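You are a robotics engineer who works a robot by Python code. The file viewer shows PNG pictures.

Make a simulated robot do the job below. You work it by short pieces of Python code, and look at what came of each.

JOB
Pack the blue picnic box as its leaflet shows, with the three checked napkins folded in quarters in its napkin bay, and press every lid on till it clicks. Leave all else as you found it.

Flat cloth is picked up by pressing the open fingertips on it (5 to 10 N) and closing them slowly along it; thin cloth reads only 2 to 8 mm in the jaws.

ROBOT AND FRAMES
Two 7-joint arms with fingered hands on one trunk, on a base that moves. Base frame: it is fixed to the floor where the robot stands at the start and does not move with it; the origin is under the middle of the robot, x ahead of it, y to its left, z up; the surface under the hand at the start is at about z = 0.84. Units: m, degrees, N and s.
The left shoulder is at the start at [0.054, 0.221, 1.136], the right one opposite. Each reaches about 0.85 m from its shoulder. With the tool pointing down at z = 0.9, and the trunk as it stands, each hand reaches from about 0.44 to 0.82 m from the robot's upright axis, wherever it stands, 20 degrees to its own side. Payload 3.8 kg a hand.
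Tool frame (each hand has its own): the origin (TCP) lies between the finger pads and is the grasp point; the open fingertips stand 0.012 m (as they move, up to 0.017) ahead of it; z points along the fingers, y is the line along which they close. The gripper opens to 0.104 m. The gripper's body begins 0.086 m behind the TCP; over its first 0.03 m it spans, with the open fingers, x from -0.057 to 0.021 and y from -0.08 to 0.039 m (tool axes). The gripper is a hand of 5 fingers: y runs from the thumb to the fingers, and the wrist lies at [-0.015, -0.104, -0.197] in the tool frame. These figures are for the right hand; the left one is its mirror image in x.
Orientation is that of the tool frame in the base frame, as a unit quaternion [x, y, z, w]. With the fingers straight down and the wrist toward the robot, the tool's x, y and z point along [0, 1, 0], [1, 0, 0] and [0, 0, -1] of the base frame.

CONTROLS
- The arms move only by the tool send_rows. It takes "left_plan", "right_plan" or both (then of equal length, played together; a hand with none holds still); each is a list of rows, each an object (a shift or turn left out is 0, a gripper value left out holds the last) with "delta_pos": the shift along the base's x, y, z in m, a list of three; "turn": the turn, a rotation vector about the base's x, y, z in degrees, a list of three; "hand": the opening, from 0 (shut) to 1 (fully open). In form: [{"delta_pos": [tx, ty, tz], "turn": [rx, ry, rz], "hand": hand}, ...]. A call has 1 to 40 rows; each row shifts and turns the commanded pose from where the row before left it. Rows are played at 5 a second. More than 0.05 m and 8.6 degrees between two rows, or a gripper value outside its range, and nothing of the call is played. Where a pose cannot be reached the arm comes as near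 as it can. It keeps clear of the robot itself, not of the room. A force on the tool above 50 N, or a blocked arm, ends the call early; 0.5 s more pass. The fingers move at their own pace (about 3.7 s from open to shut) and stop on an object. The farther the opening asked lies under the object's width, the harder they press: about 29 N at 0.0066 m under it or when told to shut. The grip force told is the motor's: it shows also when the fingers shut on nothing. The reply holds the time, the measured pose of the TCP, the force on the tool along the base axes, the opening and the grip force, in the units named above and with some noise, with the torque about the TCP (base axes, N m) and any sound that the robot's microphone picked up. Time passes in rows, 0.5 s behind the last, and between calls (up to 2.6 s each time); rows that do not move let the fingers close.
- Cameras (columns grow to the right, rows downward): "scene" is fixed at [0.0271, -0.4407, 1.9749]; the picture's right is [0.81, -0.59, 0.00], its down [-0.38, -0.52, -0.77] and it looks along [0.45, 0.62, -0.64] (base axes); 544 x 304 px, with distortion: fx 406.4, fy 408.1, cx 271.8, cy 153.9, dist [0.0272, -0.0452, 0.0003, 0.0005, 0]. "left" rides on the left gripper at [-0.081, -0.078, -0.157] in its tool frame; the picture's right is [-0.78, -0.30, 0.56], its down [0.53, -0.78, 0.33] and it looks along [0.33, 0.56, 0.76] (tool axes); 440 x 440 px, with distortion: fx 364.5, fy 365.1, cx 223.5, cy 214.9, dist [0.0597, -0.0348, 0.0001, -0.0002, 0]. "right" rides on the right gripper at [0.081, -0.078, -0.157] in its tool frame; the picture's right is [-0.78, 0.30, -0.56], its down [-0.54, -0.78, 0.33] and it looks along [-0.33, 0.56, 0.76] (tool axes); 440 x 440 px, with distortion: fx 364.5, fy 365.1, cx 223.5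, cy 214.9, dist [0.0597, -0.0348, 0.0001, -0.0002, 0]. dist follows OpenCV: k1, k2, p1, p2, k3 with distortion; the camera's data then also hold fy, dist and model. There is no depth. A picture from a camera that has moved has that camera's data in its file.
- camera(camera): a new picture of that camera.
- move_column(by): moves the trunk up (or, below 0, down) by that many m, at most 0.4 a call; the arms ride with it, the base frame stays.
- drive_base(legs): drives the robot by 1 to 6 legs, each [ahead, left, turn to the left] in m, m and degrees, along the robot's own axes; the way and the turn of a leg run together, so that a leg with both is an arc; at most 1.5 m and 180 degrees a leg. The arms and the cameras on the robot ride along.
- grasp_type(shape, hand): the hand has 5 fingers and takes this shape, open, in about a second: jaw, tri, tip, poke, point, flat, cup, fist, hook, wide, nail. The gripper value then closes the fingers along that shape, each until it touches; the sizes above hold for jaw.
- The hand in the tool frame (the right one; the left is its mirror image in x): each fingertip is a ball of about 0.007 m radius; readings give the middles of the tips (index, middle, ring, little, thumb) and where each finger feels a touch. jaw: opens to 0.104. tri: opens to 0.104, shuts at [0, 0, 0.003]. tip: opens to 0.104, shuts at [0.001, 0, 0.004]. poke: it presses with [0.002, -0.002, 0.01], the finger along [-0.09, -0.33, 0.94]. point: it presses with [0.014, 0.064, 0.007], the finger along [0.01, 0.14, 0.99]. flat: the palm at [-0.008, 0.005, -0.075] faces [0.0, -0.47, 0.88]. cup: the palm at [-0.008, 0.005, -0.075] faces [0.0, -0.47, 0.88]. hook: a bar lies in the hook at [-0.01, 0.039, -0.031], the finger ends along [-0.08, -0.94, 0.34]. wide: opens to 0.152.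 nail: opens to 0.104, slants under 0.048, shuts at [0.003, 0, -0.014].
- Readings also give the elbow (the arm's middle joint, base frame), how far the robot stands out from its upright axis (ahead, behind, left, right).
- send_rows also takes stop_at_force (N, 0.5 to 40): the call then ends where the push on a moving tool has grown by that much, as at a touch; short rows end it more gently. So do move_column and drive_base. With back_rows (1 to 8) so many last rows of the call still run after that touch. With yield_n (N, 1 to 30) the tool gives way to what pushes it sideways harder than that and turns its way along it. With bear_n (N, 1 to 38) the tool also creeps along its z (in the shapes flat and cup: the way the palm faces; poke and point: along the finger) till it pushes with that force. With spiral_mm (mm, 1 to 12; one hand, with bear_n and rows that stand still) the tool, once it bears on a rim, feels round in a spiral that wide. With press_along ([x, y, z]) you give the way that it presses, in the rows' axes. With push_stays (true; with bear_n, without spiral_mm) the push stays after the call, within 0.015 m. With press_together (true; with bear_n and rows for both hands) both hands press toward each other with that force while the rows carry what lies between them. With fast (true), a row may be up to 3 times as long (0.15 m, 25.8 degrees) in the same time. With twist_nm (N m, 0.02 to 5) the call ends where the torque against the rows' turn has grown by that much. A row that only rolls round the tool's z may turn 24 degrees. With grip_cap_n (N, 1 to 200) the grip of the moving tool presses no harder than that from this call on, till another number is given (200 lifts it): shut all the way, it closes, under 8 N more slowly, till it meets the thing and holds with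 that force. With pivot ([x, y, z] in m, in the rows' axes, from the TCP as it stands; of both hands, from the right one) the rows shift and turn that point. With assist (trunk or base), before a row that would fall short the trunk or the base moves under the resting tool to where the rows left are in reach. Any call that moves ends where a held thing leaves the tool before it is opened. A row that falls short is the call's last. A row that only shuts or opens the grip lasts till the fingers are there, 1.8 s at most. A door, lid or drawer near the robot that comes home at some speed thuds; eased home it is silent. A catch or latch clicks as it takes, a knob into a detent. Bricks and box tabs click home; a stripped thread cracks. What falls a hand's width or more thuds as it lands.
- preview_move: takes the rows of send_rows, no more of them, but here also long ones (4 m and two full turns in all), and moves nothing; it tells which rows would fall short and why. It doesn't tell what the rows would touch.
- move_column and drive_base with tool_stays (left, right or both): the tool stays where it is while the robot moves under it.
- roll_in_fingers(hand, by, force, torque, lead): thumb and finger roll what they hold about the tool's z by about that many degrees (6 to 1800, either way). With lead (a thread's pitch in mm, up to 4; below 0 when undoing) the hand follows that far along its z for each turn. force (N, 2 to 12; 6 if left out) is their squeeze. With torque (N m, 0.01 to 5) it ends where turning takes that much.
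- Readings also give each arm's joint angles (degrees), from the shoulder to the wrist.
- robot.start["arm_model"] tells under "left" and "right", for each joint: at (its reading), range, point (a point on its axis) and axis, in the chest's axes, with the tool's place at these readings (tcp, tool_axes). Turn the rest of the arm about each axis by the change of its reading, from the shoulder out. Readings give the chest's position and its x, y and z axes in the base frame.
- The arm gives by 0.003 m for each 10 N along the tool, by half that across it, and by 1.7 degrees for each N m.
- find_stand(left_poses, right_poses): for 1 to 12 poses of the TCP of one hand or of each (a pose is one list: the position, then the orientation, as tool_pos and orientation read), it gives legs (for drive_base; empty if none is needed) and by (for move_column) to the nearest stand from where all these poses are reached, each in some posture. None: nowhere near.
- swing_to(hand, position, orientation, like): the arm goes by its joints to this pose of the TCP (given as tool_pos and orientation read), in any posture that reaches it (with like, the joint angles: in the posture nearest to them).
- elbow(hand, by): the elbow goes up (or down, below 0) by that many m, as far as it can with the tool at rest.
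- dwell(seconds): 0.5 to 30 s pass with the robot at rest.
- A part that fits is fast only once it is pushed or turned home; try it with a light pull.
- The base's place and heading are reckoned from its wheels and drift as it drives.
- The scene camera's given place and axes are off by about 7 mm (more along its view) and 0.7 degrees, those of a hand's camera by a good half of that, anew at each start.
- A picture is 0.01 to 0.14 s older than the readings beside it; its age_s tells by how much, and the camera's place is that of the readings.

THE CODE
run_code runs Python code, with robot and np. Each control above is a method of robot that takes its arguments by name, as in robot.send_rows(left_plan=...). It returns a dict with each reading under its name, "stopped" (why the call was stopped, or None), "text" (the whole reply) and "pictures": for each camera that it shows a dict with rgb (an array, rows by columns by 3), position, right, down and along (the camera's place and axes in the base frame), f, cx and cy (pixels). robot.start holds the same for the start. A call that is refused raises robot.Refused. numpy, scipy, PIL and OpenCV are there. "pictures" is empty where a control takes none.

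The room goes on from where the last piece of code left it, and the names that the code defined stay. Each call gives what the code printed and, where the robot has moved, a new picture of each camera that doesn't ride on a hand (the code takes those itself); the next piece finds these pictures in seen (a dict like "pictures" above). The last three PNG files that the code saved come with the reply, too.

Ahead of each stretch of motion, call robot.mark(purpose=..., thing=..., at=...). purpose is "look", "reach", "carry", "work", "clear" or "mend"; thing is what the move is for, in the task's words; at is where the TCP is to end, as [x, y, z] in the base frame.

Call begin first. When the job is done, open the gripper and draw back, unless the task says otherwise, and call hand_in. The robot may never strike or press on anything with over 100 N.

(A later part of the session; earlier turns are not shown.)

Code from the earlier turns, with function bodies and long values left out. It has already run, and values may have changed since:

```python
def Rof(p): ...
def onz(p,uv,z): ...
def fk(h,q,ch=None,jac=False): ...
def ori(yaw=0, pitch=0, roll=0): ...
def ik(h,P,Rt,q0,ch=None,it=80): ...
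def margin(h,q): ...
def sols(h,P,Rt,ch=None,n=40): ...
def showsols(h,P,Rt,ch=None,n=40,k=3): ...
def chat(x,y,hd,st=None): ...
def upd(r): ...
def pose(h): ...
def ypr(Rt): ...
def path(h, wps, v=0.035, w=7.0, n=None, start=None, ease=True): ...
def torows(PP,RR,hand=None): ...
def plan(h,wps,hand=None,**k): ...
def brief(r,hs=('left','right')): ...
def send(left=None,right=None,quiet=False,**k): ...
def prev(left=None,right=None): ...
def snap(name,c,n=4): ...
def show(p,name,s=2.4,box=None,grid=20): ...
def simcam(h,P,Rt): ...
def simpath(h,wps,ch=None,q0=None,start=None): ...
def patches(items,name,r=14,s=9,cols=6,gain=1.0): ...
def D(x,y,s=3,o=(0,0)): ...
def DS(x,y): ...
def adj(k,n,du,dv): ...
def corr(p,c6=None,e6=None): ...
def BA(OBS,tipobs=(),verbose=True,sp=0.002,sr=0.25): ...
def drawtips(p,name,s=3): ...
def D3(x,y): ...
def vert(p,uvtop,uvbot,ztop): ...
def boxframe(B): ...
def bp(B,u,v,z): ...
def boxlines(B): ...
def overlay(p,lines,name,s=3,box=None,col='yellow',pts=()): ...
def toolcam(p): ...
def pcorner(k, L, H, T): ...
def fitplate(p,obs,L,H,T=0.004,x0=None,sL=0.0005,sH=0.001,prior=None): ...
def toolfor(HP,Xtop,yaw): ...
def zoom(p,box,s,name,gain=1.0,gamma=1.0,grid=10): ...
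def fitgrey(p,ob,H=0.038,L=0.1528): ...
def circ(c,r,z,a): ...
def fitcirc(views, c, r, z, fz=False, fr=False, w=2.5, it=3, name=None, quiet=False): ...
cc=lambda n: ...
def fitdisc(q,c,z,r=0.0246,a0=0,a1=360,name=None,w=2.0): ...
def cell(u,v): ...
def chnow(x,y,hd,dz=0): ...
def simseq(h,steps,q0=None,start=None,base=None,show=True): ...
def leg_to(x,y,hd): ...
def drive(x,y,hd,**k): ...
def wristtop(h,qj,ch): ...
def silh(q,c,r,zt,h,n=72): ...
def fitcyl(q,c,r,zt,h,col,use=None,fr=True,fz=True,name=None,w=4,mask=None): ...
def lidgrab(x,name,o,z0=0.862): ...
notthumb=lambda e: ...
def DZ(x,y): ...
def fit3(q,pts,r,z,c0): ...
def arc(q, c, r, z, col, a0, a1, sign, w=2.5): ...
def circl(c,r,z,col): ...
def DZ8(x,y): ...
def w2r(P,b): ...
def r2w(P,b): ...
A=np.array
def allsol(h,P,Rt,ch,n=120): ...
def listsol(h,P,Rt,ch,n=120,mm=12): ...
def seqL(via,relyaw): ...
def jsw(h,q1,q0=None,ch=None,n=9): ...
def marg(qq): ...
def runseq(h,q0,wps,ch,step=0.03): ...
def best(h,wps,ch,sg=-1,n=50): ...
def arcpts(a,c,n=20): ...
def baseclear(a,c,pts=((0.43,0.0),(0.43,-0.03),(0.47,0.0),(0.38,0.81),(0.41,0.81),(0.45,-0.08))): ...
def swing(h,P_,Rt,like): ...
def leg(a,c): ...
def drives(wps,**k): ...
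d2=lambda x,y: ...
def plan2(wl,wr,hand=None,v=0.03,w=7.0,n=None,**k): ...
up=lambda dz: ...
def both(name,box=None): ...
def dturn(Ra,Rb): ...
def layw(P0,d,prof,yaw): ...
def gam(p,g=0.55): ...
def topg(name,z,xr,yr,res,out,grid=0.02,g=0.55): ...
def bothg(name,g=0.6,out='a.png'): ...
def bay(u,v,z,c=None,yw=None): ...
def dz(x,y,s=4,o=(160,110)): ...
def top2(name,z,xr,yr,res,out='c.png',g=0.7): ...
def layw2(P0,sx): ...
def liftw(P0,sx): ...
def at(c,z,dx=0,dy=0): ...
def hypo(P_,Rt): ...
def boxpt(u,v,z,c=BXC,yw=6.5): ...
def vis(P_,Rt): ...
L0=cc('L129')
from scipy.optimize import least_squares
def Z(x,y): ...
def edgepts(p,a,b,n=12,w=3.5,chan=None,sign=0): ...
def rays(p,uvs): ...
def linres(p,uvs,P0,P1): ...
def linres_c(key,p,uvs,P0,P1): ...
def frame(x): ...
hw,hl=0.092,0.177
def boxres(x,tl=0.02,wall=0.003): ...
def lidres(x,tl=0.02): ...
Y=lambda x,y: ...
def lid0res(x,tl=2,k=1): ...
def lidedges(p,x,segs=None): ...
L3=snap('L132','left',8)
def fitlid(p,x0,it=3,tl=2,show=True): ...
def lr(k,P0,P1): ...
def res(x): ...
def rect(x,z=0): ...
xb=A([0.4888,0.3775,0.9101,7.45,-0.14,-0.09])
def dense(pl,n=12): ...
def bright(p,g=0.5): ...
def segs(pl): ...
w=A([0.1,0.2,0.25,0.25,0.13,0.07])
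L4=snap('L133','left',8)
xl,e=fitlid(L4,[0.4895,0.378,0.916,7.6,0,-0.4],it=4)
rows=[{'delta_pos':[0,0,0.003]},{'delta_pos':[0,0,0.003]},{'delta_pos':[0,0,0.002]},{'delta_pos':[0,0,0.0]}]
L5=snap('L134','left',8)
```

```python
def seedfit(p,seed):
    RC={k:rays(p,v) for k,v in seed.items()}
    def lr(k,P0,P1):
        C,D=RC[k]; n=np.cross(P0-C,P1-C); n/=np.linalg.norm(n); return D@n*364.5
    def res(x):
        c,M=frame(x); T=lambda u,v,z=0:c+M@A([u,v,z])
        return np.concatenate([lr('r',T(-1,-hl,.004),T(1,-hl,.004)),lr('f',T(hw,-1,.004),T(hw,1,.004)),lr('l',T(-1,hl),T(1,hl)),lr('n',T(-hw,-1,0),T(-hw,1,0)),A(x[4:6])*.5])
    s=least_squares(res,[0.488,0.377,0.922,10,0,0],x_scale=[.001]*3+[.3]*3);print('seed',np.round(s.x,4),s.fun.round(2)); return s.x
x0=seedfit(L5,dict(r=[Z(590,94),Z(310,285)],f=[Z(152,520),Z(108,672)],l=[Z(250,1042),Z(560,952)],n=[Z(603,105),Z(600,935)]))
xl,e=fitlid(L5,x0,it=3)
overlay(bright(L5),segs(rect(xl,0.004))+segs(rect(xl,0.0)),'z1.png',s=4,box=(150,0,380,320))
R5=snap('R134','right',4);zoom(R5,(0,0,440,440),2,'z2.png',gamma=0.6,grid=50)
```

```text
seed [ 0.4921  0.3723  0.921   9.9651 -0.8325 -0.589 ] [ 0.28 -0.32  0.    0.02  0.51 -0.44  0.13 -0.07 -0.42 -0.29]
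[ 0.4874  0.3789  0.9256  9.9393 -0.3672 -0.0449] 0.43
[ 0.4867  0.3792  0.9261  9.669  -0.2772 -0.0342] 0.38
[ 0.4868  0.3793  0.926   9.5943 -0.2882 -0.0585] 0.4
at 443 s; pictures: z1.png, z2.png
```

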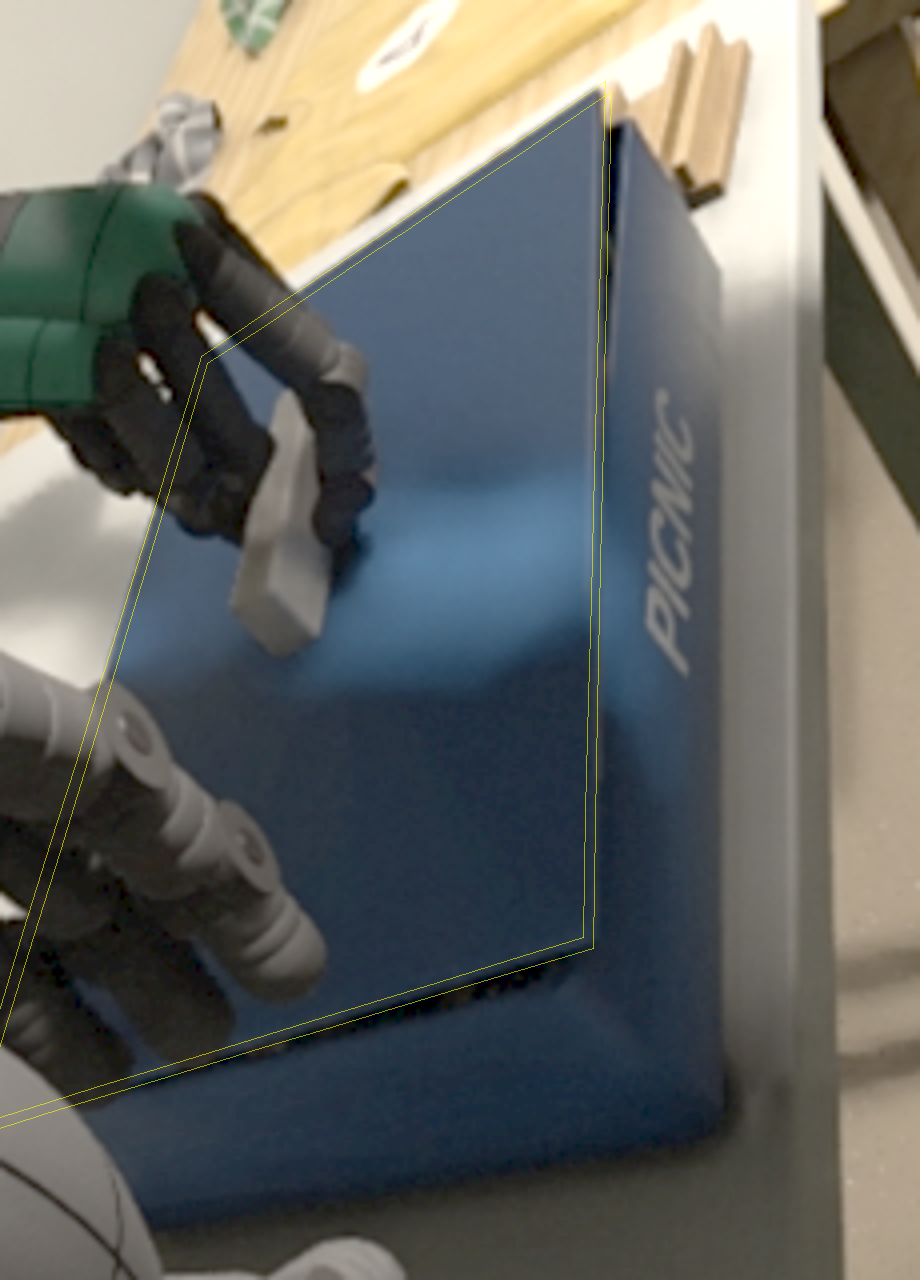

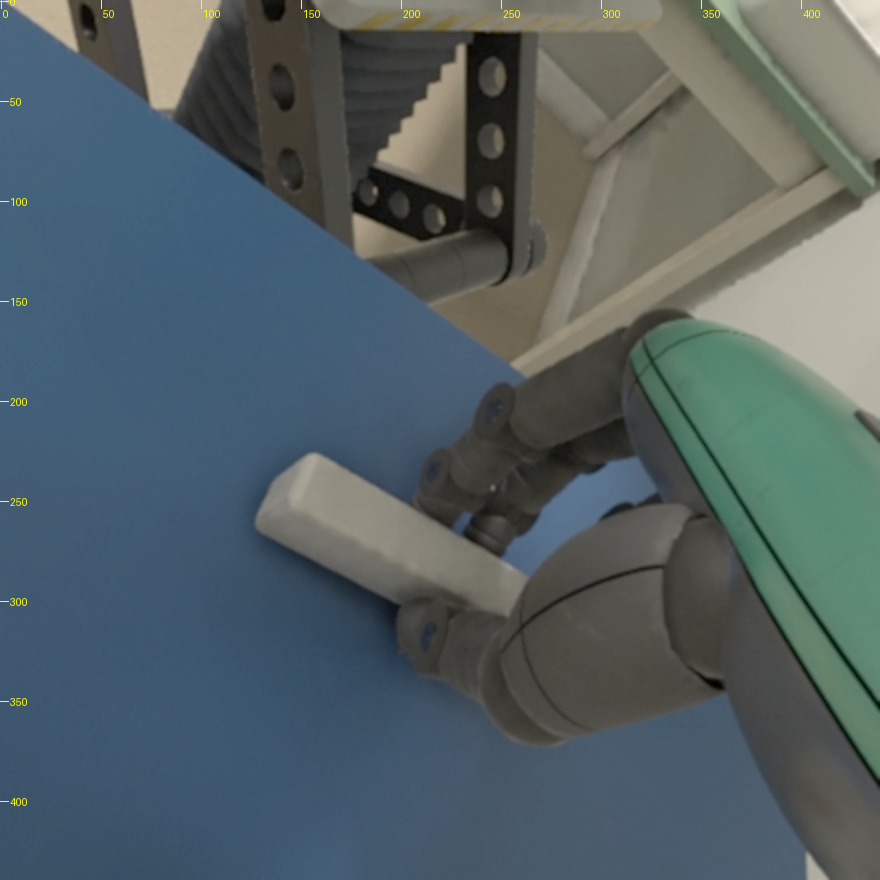

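```python
def yawof(p,a,b,z):
    W=A([np.ravel(onz(p,u,z)) for u in (a,b)]); d=W[1]-W[0]; return round(np.degrees(np.arctan2(-d[0],d[1])),2),W.round(4)
print(yawof(L5,Z(603,105),Z(600,935),0.924)); print(yawof(L3,Z(609,115),Z(596,935),0.922)); print(yawof(L0,Z(618,135),Z(556,970),0.910))
w=A([0.04,0.1,0.16,0.2,0.2,0.16,0.1,0.04])
lift=[0.001,0.001,0,0,0,0,0,0]
rows=[{'delta_pos':[0,0,l],'turn':[0,0,-2.7*k]} for k,l in zip(w,lift)]
r=send(right=rows)
L6=snap('L135','left',8)
zoom(L6,(150,0,380,320),4,'z2.png',gain=1.3,gamma=0.5)
```

```text
(np.float64(10.47), array([[0.4303, 0.1888, 0.924 ],
       [0.3663, 0.5348, 0.924 ]]))
(np.float64(9.96), array([[0.4283, 0.1939, 0.922 ],
       [0.3687, 0.5335, 0.922 ]]))
(np.float64(7.72), array([[0.4242, 0.1989, 0.91  ],
       [0.3785, 0.536 , 0.91  ]]))
right [0.4842 0.3762 0.9363] ypr [-174.9    0.1   -0.1] F [0.7, -0.2, -2.7] open 0.0095 grip 21.6 q [ 72.  94. -66. 129. 127. -85. -87.] elb [0.616, 0.072, 1.1472]
  t 444.5 stopped None ['right_touch: [[0.0084, 0.0071, 0.0045], [-0.0092, 0.0066, 0.0039], -, -, [0.0001, -0.0088, 0.0029]]', "right joints allow a turn about the tool's z of: [50.0, -120.0]"]
at 445 s; pictures: scene, z2.png
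```

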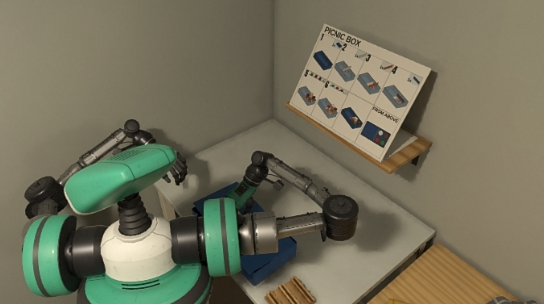

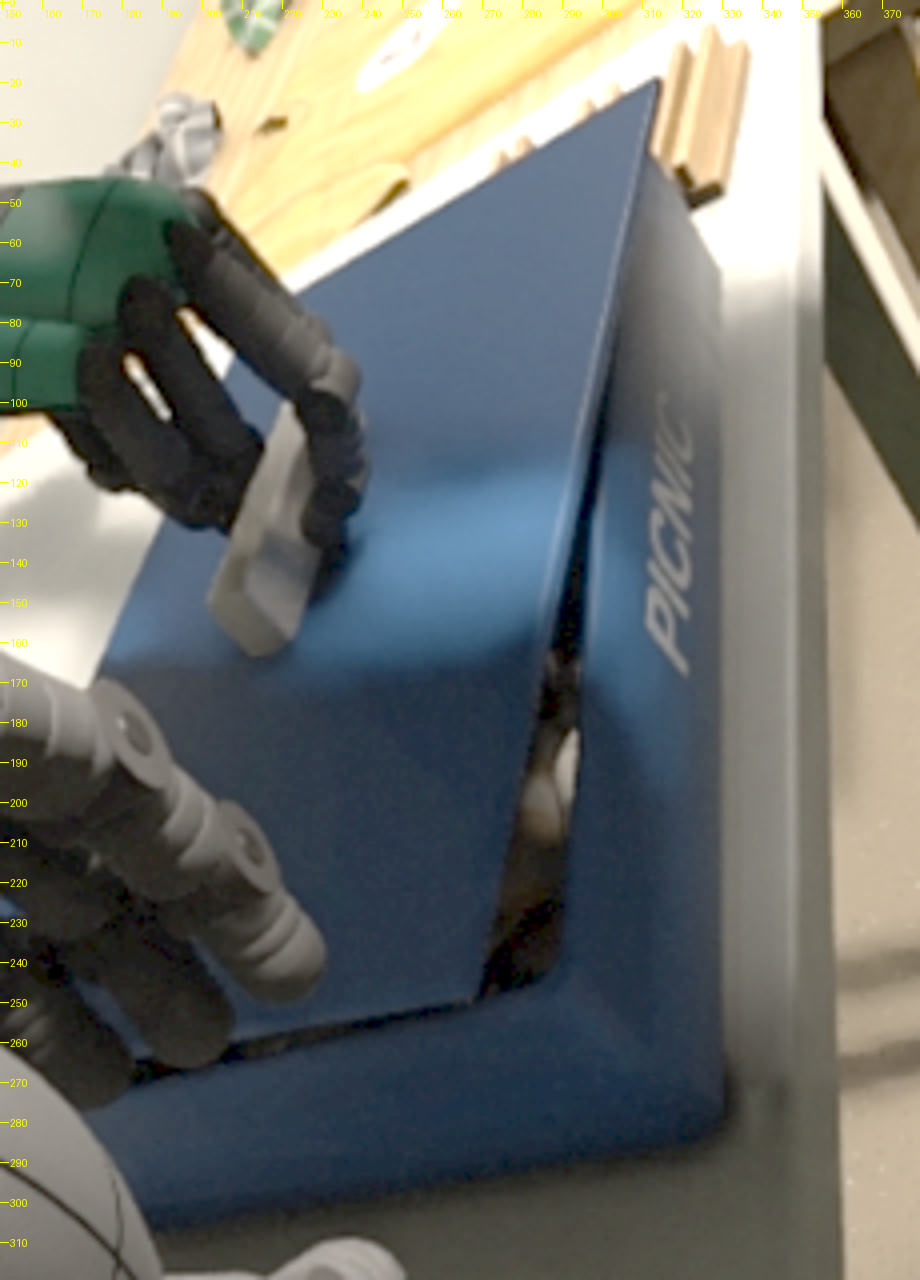

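```python
import time
def nearright(p):
    # right-most dark (lid) pixel along the row band near the corner
    im=np.asarray(p['rgb'],float); b=(im[...,2]>im[...,0]*1.05)&(im.sum(2)<420)
    sub=b[10:40,280:320]; ys,xs=np.nonzero(sub); i=np.argmin(ys+0.01*xs); return xs[i]+280,ys[i]+10
for i in range(8):
    r=robot.camera(camera='left'); p=r['pictures']['left']
    print(i,r.get('time'),p.get('age_s'),nearright(p))
print(list(r.keys()))
R6=snap('R135','right',4);zoom(R6,(0,0,440,440),2,'z2.png',gamma=0.6,grid=50)
```

```text
0 None 0.048 (np.int64(311), np.int64(21))
1 None 0.048 (np.int64(311), np.int64(21))
2 None 0.048 (np.int64(311), np.int64(21))
3 None 0.048 (np.int64(311), np.int64(21))
4 None 0.048 (np.int64(311), np.int64(21))
5 None 0.048 (np.int64(311), np.int64(21))
6 None 0.048 (np.int64(311), np.int64(21))
7 None 0.048 (np.int64(311), np.int64(21))
['stopped', 'text', 'taken', 'pictures']
at 445 s; pictures: z2.png
```

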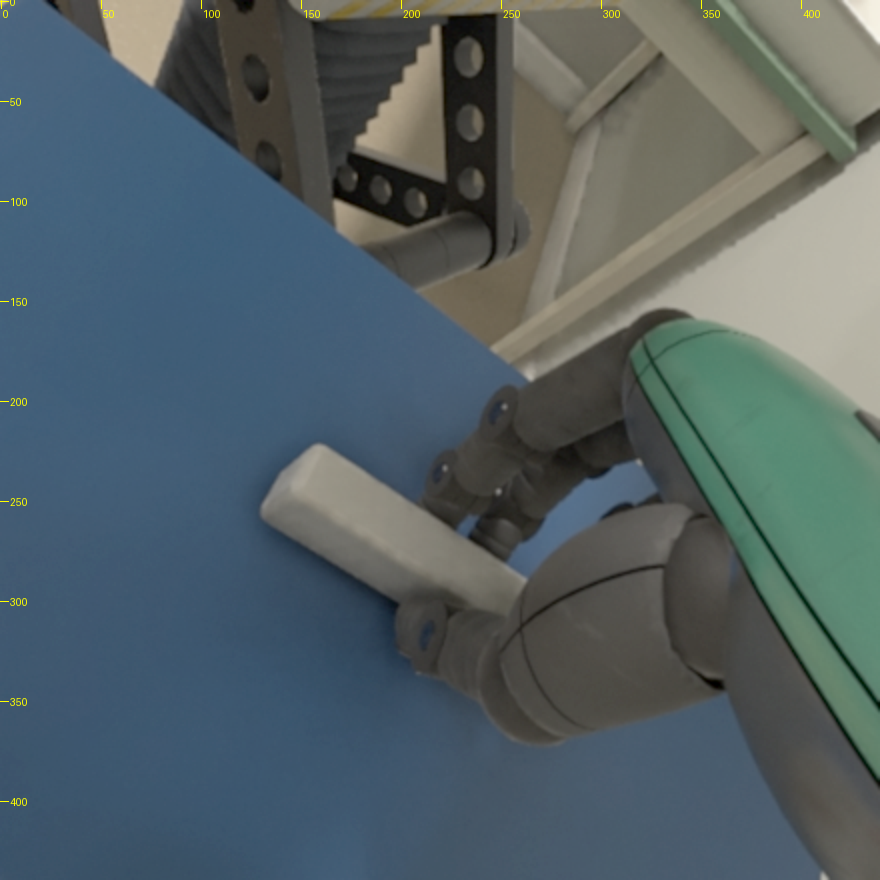

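```python
def lidyaw_R(p):
    # angle of the lid's long edge seen by the right camera
    e=edgepts(p,(95,57),(235,171),14,w=9,chan='b')
    z=pose('right')[0][2]-0.0125
    W=A([np.ravel(onz(p,u,z)) for u in e])[:,:2]
    from scipy.stats import theilslopes
    s=theilslopes(W[:,0],W[:,1])[0]
    return round(-np.degrees(np.arctan(s)),2)
for i in range(4):
    r=robot.dwell(seconds=0.5)
    p=snap('t','left',1); q=snap('t2','right',1)
    print(r.get('time_s',r.get('time')),nearright(p),lidyaw_R(q),r.get('right_opening'),r.get('right_fingertips'))
zoom(p,(150,0,380,320),4,'z2.png',gain=1.3,gamma=0.5)
print([lidyaw_R(x) for x in (R5,R6)])
print(r['text'])
```

```text
None (np.int64(312), np.int64(20)) 3.86 0.0094 [[0.0076, 0.0118, 0.0048], [-0.0102, 0.0108, 0.0042], [-0.0254, -0.0044, -0.066], [-0.0369, -0.0048, -0.0717], [-0.0004, -0.0142, 0.0032]]
None (np.int64(306), np.int64(21)) 5.32 0.0092 [[0.0082, 0.0117, 0.0044], [-0.0083, 0.0113, 0.0034], [-0.0254, -0.0044, -0.066], [-0.0369, -0.0048, -0.0717], [-0.0004, -0.0142, 0.0032]]
None (np.int64(306), np.int64(21)) 5.33 0.0092 [[0.0082, 0.0117, 0.0044], [-0.0083, 0.0113, 0.0034], [-0.0254, -0.0044, -0.066], [-0.0369, -0.0048, -0.0717], [-0.0004, -0.0142, 0.0032]]
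None (np.int64(306), np.int64(21)) 5.42 0.0092 [[0.0082, 0.0117, 0.0044], [-0.0083, 0.0113, 0.0034], [-0.0254, -0.0044, -0.066], [-0.0369, -0.0048, -0.0717], [-0.0004, -0.0142, 0.0032]]
[np.float64(9.52), np.float64(3.64)]
t: 446.6
left_tool_pos: [0.3501, 0.6154, 1.0001]
left_orientation: [0.958, 0.24, 0.036, 0.15]
left_wrist_force: [-0.1, -0.2, 0.0]
left_mean force: [-0.21, -0.33, 0.12]
left_ft_torque: [0.06, 0.0, 0.0]
left_opening: 0.0338
left_grip_force: 0.0
left_shape: jaw
left_fingertips: [[-0.0052, 0.0243, 0.0043], [0.0109, 0.0245, 0.0045], [0.0267, 0.0243, 0.0003], [0.0424, 0.0267, -0.0119], [0.0, -0.0246, 0.0037]]
left_joint angles: [85.1, 24.1, -67.9, 80.3, 126.7, -85.6, -69.5]
left_elbow: [-0.0189, 0.6671, 1.086]
right_tool_pos: [0.4842, 0.3763, 0.9362]
right_orientation: [0.738, -0.675, -0.001, 0.0]
right_wrist_force: [0.7, -0.3, -2.9]
right_mean force: [0.71, -0.22, -2.73]
right_ft_torque: [0.01, 0.16, -0.05]
right_opening: 0.0092
right_grip_force: 22.0
right_shape: tri
right_fingertips: [[0.0082, 0.0117, 0.0044], [-0.0083, 0.0113, 0.0034], [-0.0254, -0.0044, -0.066], [-0.0369, -0.0048, -0.0717], [-0.0004, -0.0142, 0.0032]]
right_touch: [[0.0079, 0.0068, 0.0033], [-0.0091, 0.0064, 0.0041], -, -, [0.0001, -0.0094, 0.0026]]
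right_joint angles: [72.5, 93.8, -65.7, 129.4, 127.3, -84.9, -87.4]
right_elbow: [0.616, 0.072, 1.1472]
trunk travel left (down, up): [-0.218, 0.239]
robot x, y, heading: [0.123, 0.2349, 64.5]
stands out: [0.61, 0.37, 0.39, 0.58]
chest position: [0.1302, 0.2485, 1.1455]
chest axes: [[0.4288, 0.891, -0.1491], [-0.9011, 0.4337, 0.0002], [0.0648, 0.1343, 0.9888]]
at 447 s; pictures: scene, z2.png
```

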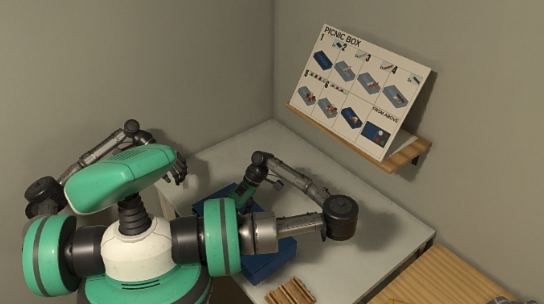

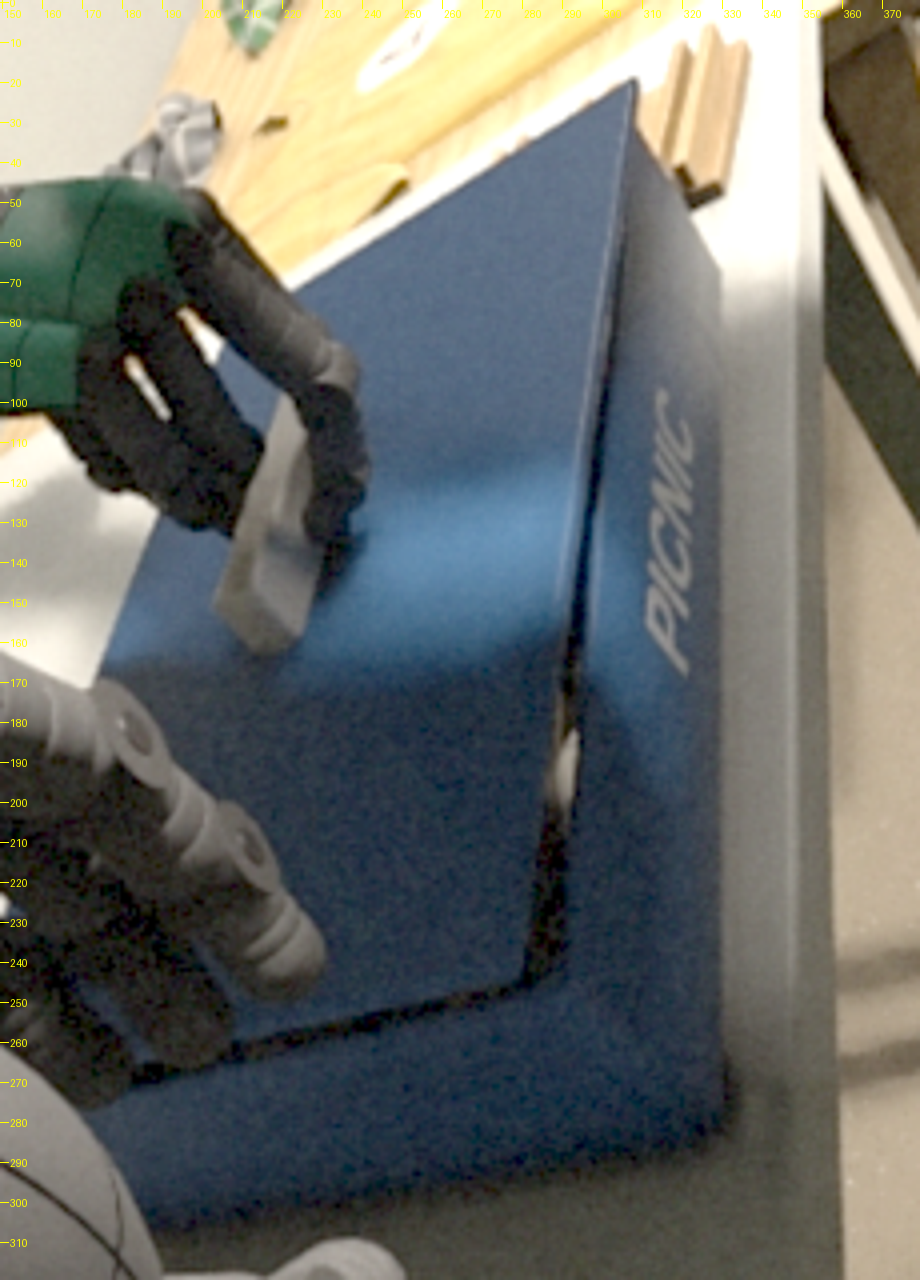

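```python
L7=snap('L136','left',8)
x0=seedfit(L7,dict(r=[Z(622,84),Z(305,282)],f=[Z(152,520),Z(102,665)],l=[Z(250,1036),Z(500,982)],n=[Z(637,95),Z(527,960)]))
xl,e=fitlid(L7,x0,it=2)
print(yawof(L7,Z(637,95),Z(527,960),0.926))
d=7.55-xl[3]; print('turn',d)
assert 1<d<3
w=A([0.05,0.12,0.2,0.26,0.2,0.12,0.05,0,0,0,0])
rows=[{'delta_pos':[0,0,-0.0015*k],'turn':[0,0,d*k]} for k in w]
r=send(right=rows)
L8=snap('L137','left',8); R8=snap('R137','right',2); print(lidyaw_R(R8))
zoom(L8,(150,0,380,320),4,'z2.png',gain=1.3,gamma=0.5)
```

```text
seed [ 0.4926  0.3731  0.9234  5.553  -0.1638 -0.8081] [ 0.02 -0.14  0.52 -0.35  0.19 -0.14 -0.07 -0.01 -0.08 -0.4 ]
[ 0.49    0.377   0.9256  5.9029  0.0381 -0.3358] 0.56
[ 0.4897  0.3776  0.9258  5.9789  0.0378 -0.3015] 0.3
(np.float64(5.65), array([[0.4143, 0.2008, 0.926 ],
       [0.3807, 0.5397, 0.926 ]]))
turn 1.571091548326458
right [0.4835 0.3766 0.9351] ypr [-173.2    0.2   -0. ] F [0.9, 0.0, -2.8] open 0.0092 grip 22.2 q [ 72.  93. -66. 129. 127. -86. -88.] elb [0.617, 0.076, 1.1451]
  t 448.8 stopped None ['left_mean force: [-0.19, -0.34, 0.09]', 'right_mean force: [0.86, -0.11, -2.8]', 'right_touch: [[0.0077, 0.0071, 0.0038], [-0.0086, 0.0073, 0.0036], -, -, [0.0008, -0.0091, 0.0032]]', "right joints allow a turn about the tool's z of: [50.0, -120.0]"]
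7.3
at 449 s; pictures: scene, z2.png
```

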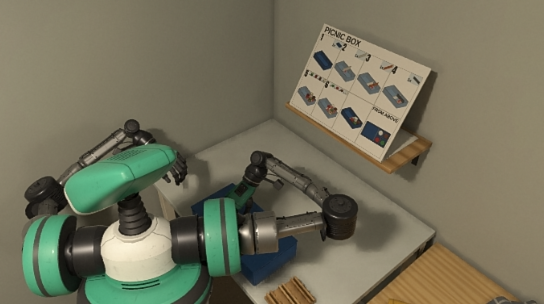

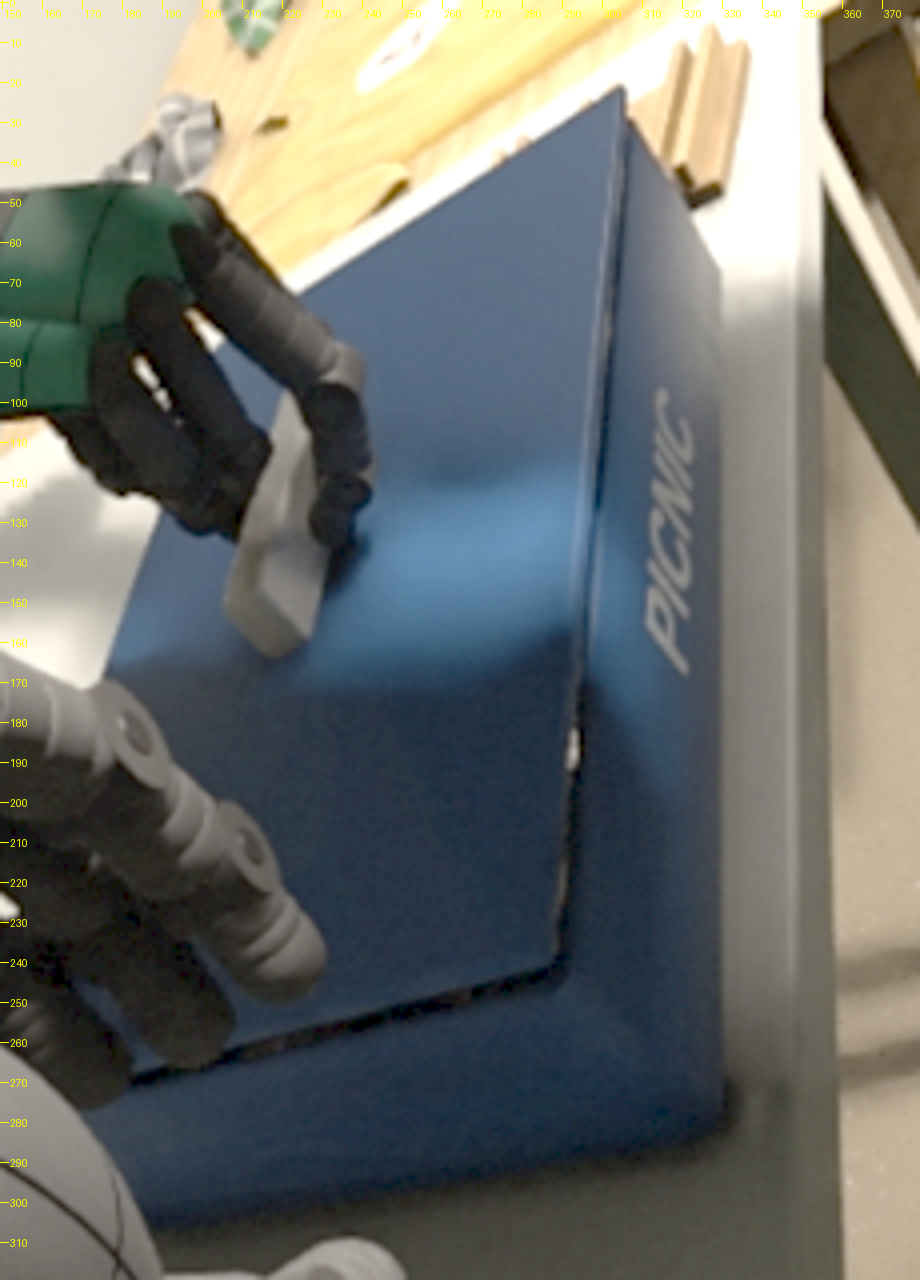

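```python
x0=seedfit(L8,dict(r=[Z(610,93),Z(305,286)],f=[Z(155,520),Z(106,665)],l=[Z(250,1038),Z(530,972)],n=[Z(625,100),Z(556,950)]))
xl,e=fitlid(L8,x0,it=3)
print(yawof(L8,Z(625,100),Z(556,950),0.924))
print('box',xb)
overlay(bright(L8),segs(rect(xl,0.004))+segs(rect(xl,0.0)),'z1.png',s=4,box=(150,0,380,320))
```

```text
seed [ 0.4937  0.3713  0.9206  7.1286 -0.5201 -1.0539] [ 0.07 -0.12  0.05  0.01  0.37 -0.32  0.08 -0.06 -0.26 -0.53]
[ 0.49    0.3769  0.9239  7.5227 -0.1103 -0.3699] 0.31
[ 0.4898  0.3771  0.924   7.5823 -0.1043 -0.3537] 0.4
[ 0.4897  0.3772  0.924   7.6167 -0.1003 -0.3671] 0.4
(np.float64(7.5), array([[0.4209, 0.1945, 0.924 ],
       [0.3758, 0.5369, 0.924 ]]))
box [ 0.4888  0.3775  0.9101  7.45   -0.14   -0.09  ]
at 449 s; pictures: z1.png
```

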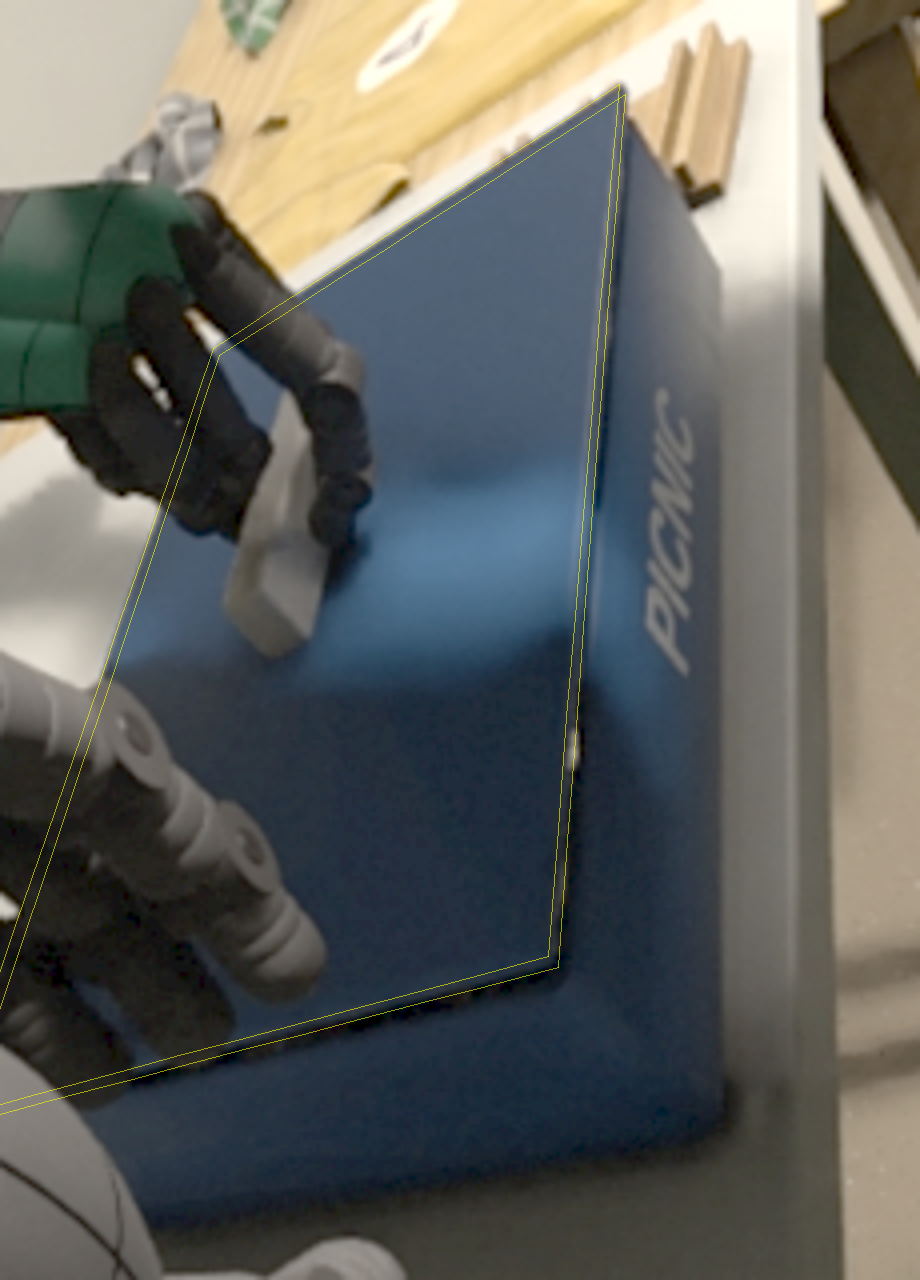

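```python
robot.mark(purpose='carry',thing='box lid',at=[0.483,0.3768,0.921])
rows=[{'delta_pos':[-0.0003,0.0001,-0.0015]},{'delta_pos':[-0.0002,0.0001,-0.002]}]+[{'delta_pos':[0,0,-0.002]} for _ in range(8)]
r=send(right=rows,stop_at_force=7)
print(r['right_ft_torque'])
L9=snap('L138','left',8); R9=snap('R138','right',2); print(lidyaw_R(R9))
zoom(L9,(150,0,380,320),4,'z2.png',gain=1.3,gamma=0.5)
```

```text
right [0.4836 0.3768 0.9307] ypr [-173.2    0.2   -0. ] F [1.3, 0.3, -0.9] open 0.009 grip 21.9 q [ 72.  93. -66. 129. 126. -85. -89.] elb [0.6179, 0.0769, 1.1449]
  t 450.4 stopped stopped in row 5 (right hand): the force on the tool changed by as much as was asked; the commanded pose now lies on the row's line, as far along as the tool got ['right_touch: [[0.0076, 0.0074, 0.0043], [-0.0085, 0.0072, 0.0039], -, -, [-0.0004, -0.009, 0.0028]]', "right joints allow a turn about the tool's z of: [50.0, -120.0]", "stopped in row 5 (right hand): the force on the tool changed by as much as was asked; the commanded pose now lies on the row's line, as far along as the tool got"]
[-0.02, 0.13, -0.04]
7.55
at 450 s; pictures: scene, z2.png
```

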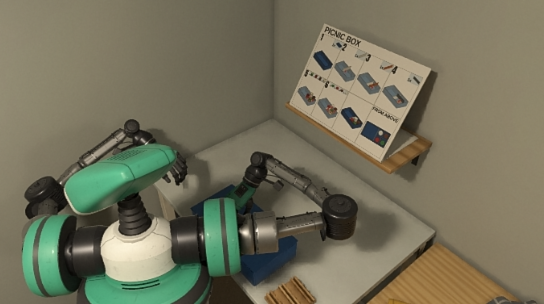

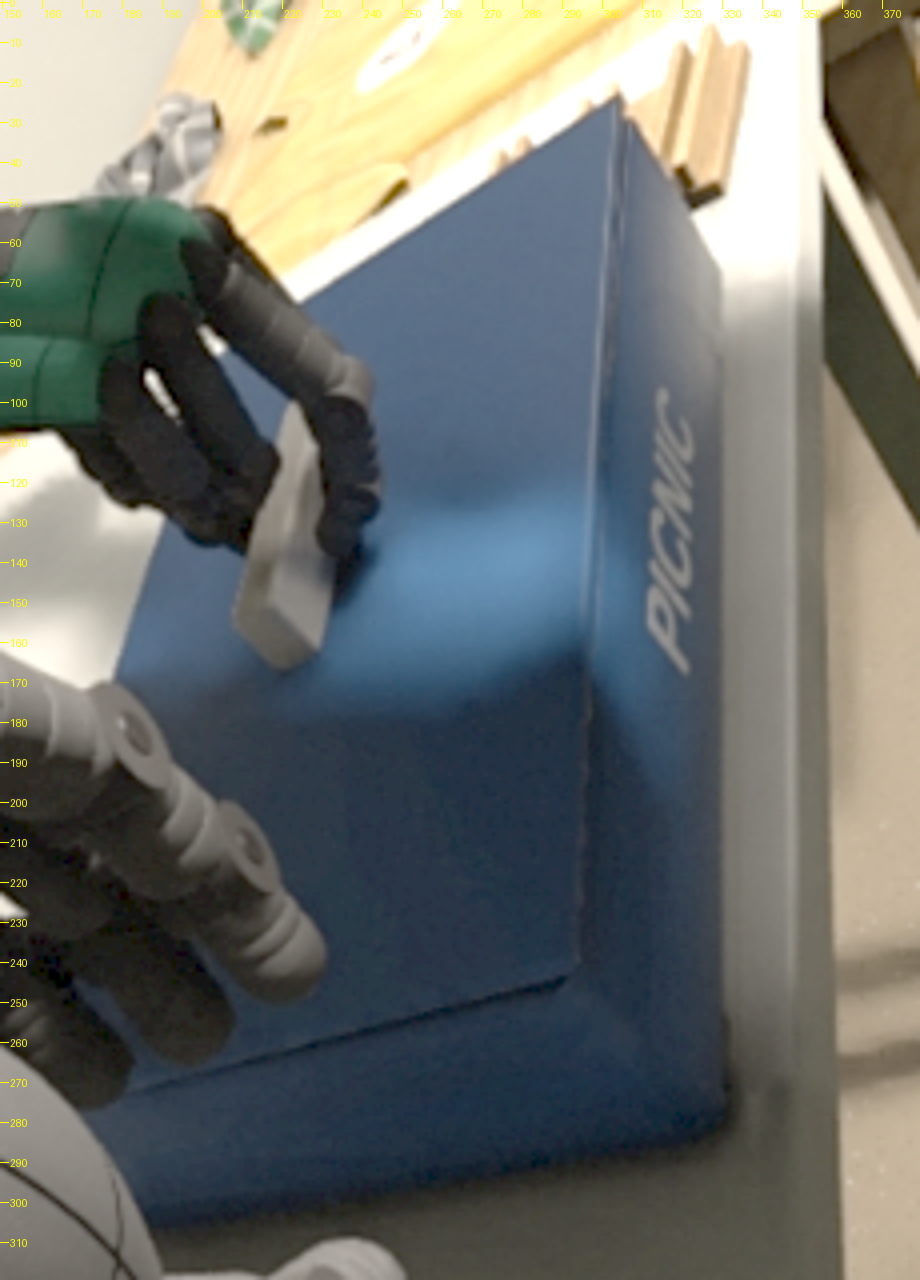

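```python
x0=seedfit(L9,dict(r=[Z(605,104),Z(305,298)],f=[Z(160,530),Z(116,670)],l=[Z(250,1057),Z(540,980)],n=[Z(623,110),Z(577,950)]))
xl,e=fitlid(L9,x0,it=3)
zoom(L9,(280,10,330,70),14,'z1.png',gain=1.0,gamma=0.6)
zoom(L9,(255,200,315,270),14,'z2.png',gain=2.2,gamma=0.7)
zoom(L9,(275,70,325,200),8,'z3.png',gain=1.6,gamma=0.7)
```

```text
seed [ 0.4915  0.3746  0.9185  8.0703 -0.494  -0.3549] [-0.09  0.12  0.08 -0.1  -0.01  0.    0.01  0.   -0.25 -0.18]
[ 0.4906  0.376   0.9202  8.2561 -0.2659 -0.0538] 0.57
[ 0.4909  0.3754  0.9199  8.1996 -0.2856 -0.0992] 0.34
[ 0.4911  0.3753  0.9198  8.1637 -0.3084 -0.0975] 0.33
at 450 s; pictures: z1.png, z2.png, z3.png
```

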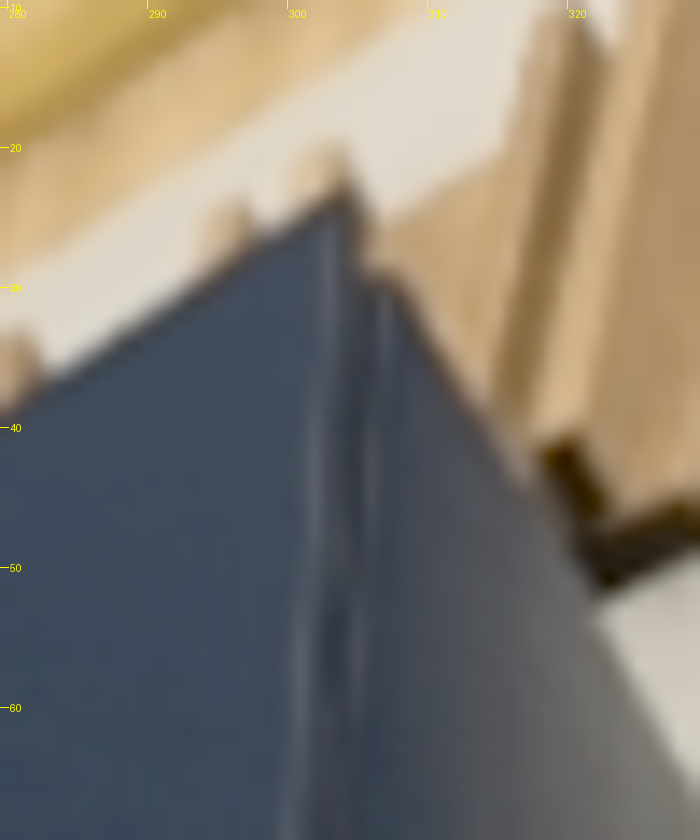

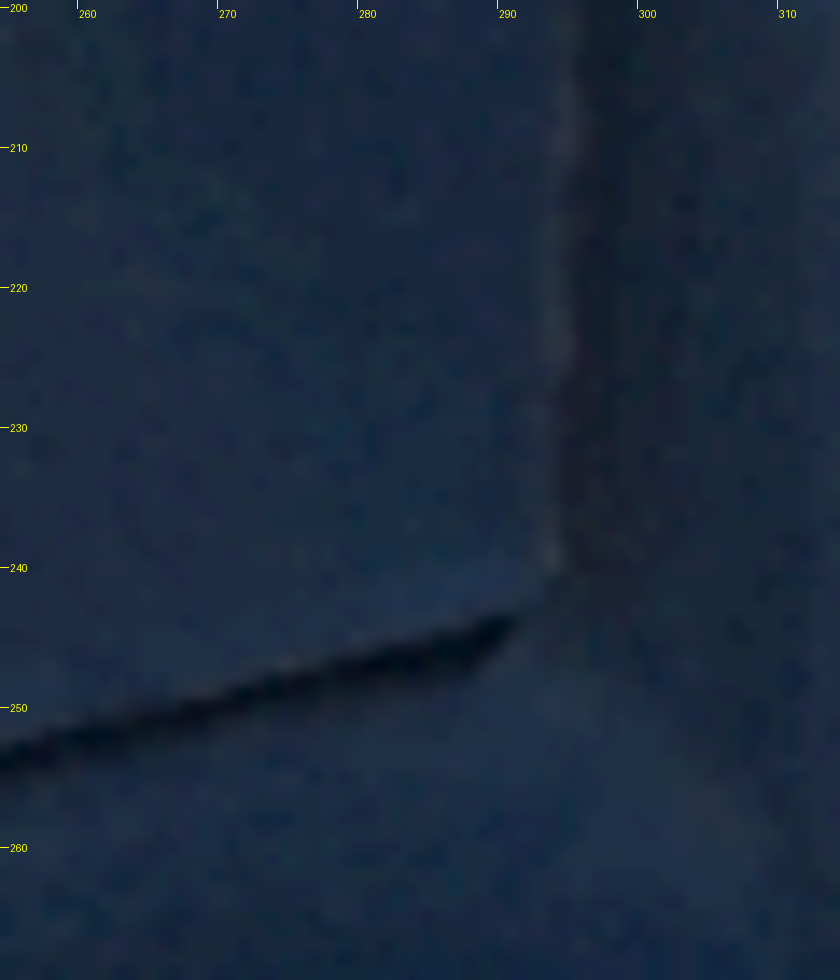

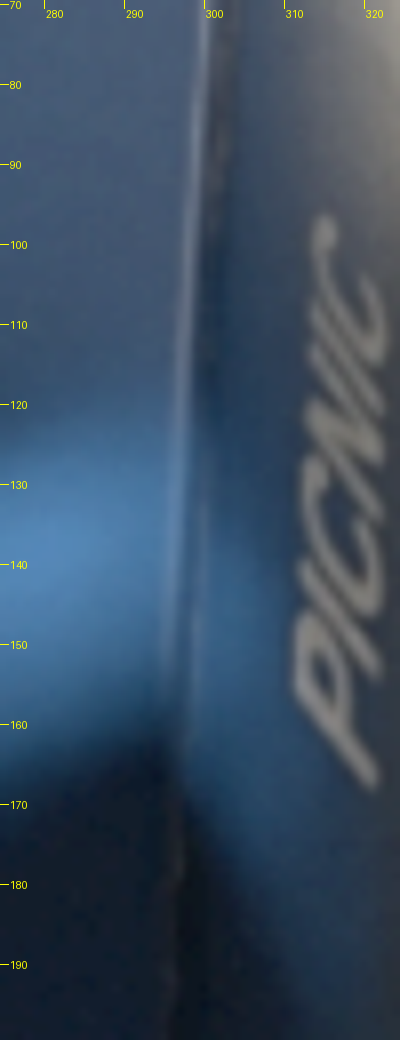

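```python
robot.mark(purpose='work',thing='box lid',at=[0.4835,0.3768,0.921])
rows=[{'delta_pos':[0,0,-0.0025]} for _ in range(9)]
r=send(right=rows,stop_at_force=36)
print(r['right_ft_torque'])
L10=snap('L139','left',8); R10=snap('R139','right',2); print(lidyaw_R(R10))
zoom(L10,(150,0,380,320),4,'z2.png',gain=1.3,gamma=0.5)
```

```text
right [0.4839 0.377  0.9291] ypr [-173.3   -0.4   -0.4] F [1.8, 1.4, 0.0] open 0.0099 grip 22.5 q [ 71.  93. -65. 129. 126. -85. -89.] elb [0.6171, 0.076, 1.145]
  t 452.6 stopped stopped in row 8 (right hand): the force on the tool changed by as much as was asked; the commanded pose now lies on the row's line, as far along as the tool got ['right_touch: [[0.0077, 0.0062, 0.0038], [-0.0088, 0.007, 0.0043], -, -, [-0.0005, -0.0089, 0.0033]]', "right joints allow a turn about the tool's z of: [50.0, -120.0]", 'heard: snap', "stopped in row 8 (right hand): the force on the tool changed by as much as was asked; the commanded pose now lies on the row's line, as far along as the tool got"]
[0.02, 0.16, -0.03]
7.7
at 453 s; pictures: scene, z2.png
```

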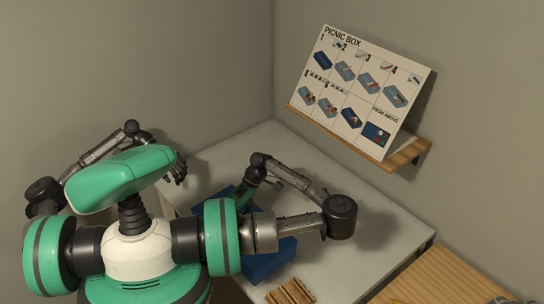

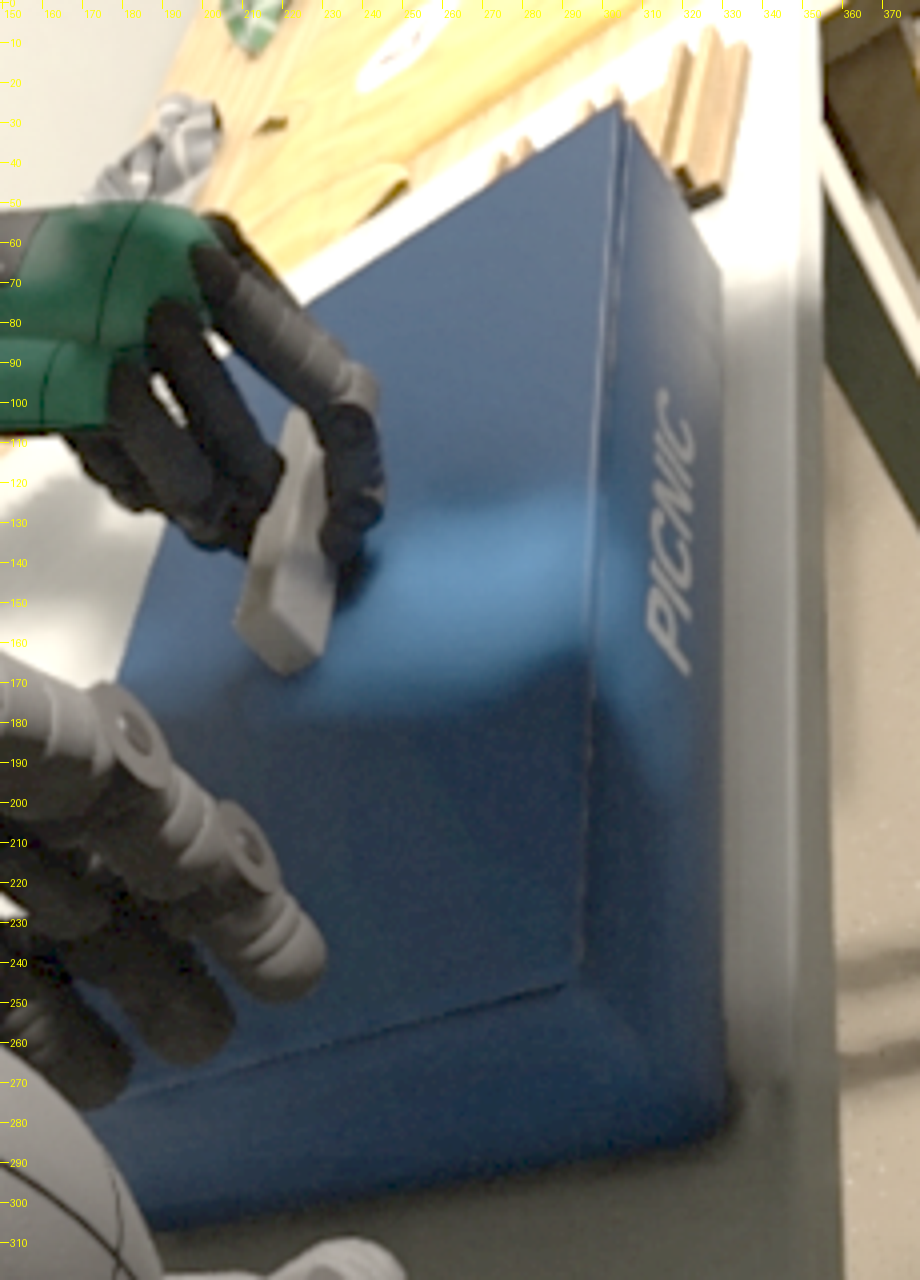

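```python
robot.mark(purpose='work',thing='box lid',at=[0.4839,0.377,0.931])
rows=[{'delta_pos':[0,0,0.001]} for _ in range(4)]+[{'delta_pos':[0,0,0]}]*2
r=send(right=rows,stop_at_force=7)
print(r['right_ft_torque'], r.get('right_mean force'))
L11=snap('L140','left',8)
zoom(L11,(150,0,380,320),4,'z2.png',gain=1.3,gamma=0.5)
zoom(L11,(280,10,330,70),14,'z1.png',gain=1.0,gamma=0.6)
```

```text
right [0.4839 0.377  0.9297] ypr [-173.4    0.3   -0.3] F [1.3, 1.7, -8.3] open 0.0097 grip 22.1 q [ 71.  93. -66. 129. 127. -85. -89.] elb [0.617, 0.075, 1.1461]
  t 453.9 stopped None ['left_mean force: [0.02, -0.26, 0.07]', 'right_mean force: [1.45, 1.89, -8.12]', 'right_touch: [[0.0084, 0.0062, 0.0033], [-0.0094, 0.0068, 0.0039], -, -, [-0.0016, -0.0089, 0.0037]]', "right joints allow a turn about the tool's z of: [50.0, -120.0]"]
[0.02, 0.15, -0.05] [1.45, 1.89, -8.12]
at 454 s; pictures: scene, z2.png, z1.png
```

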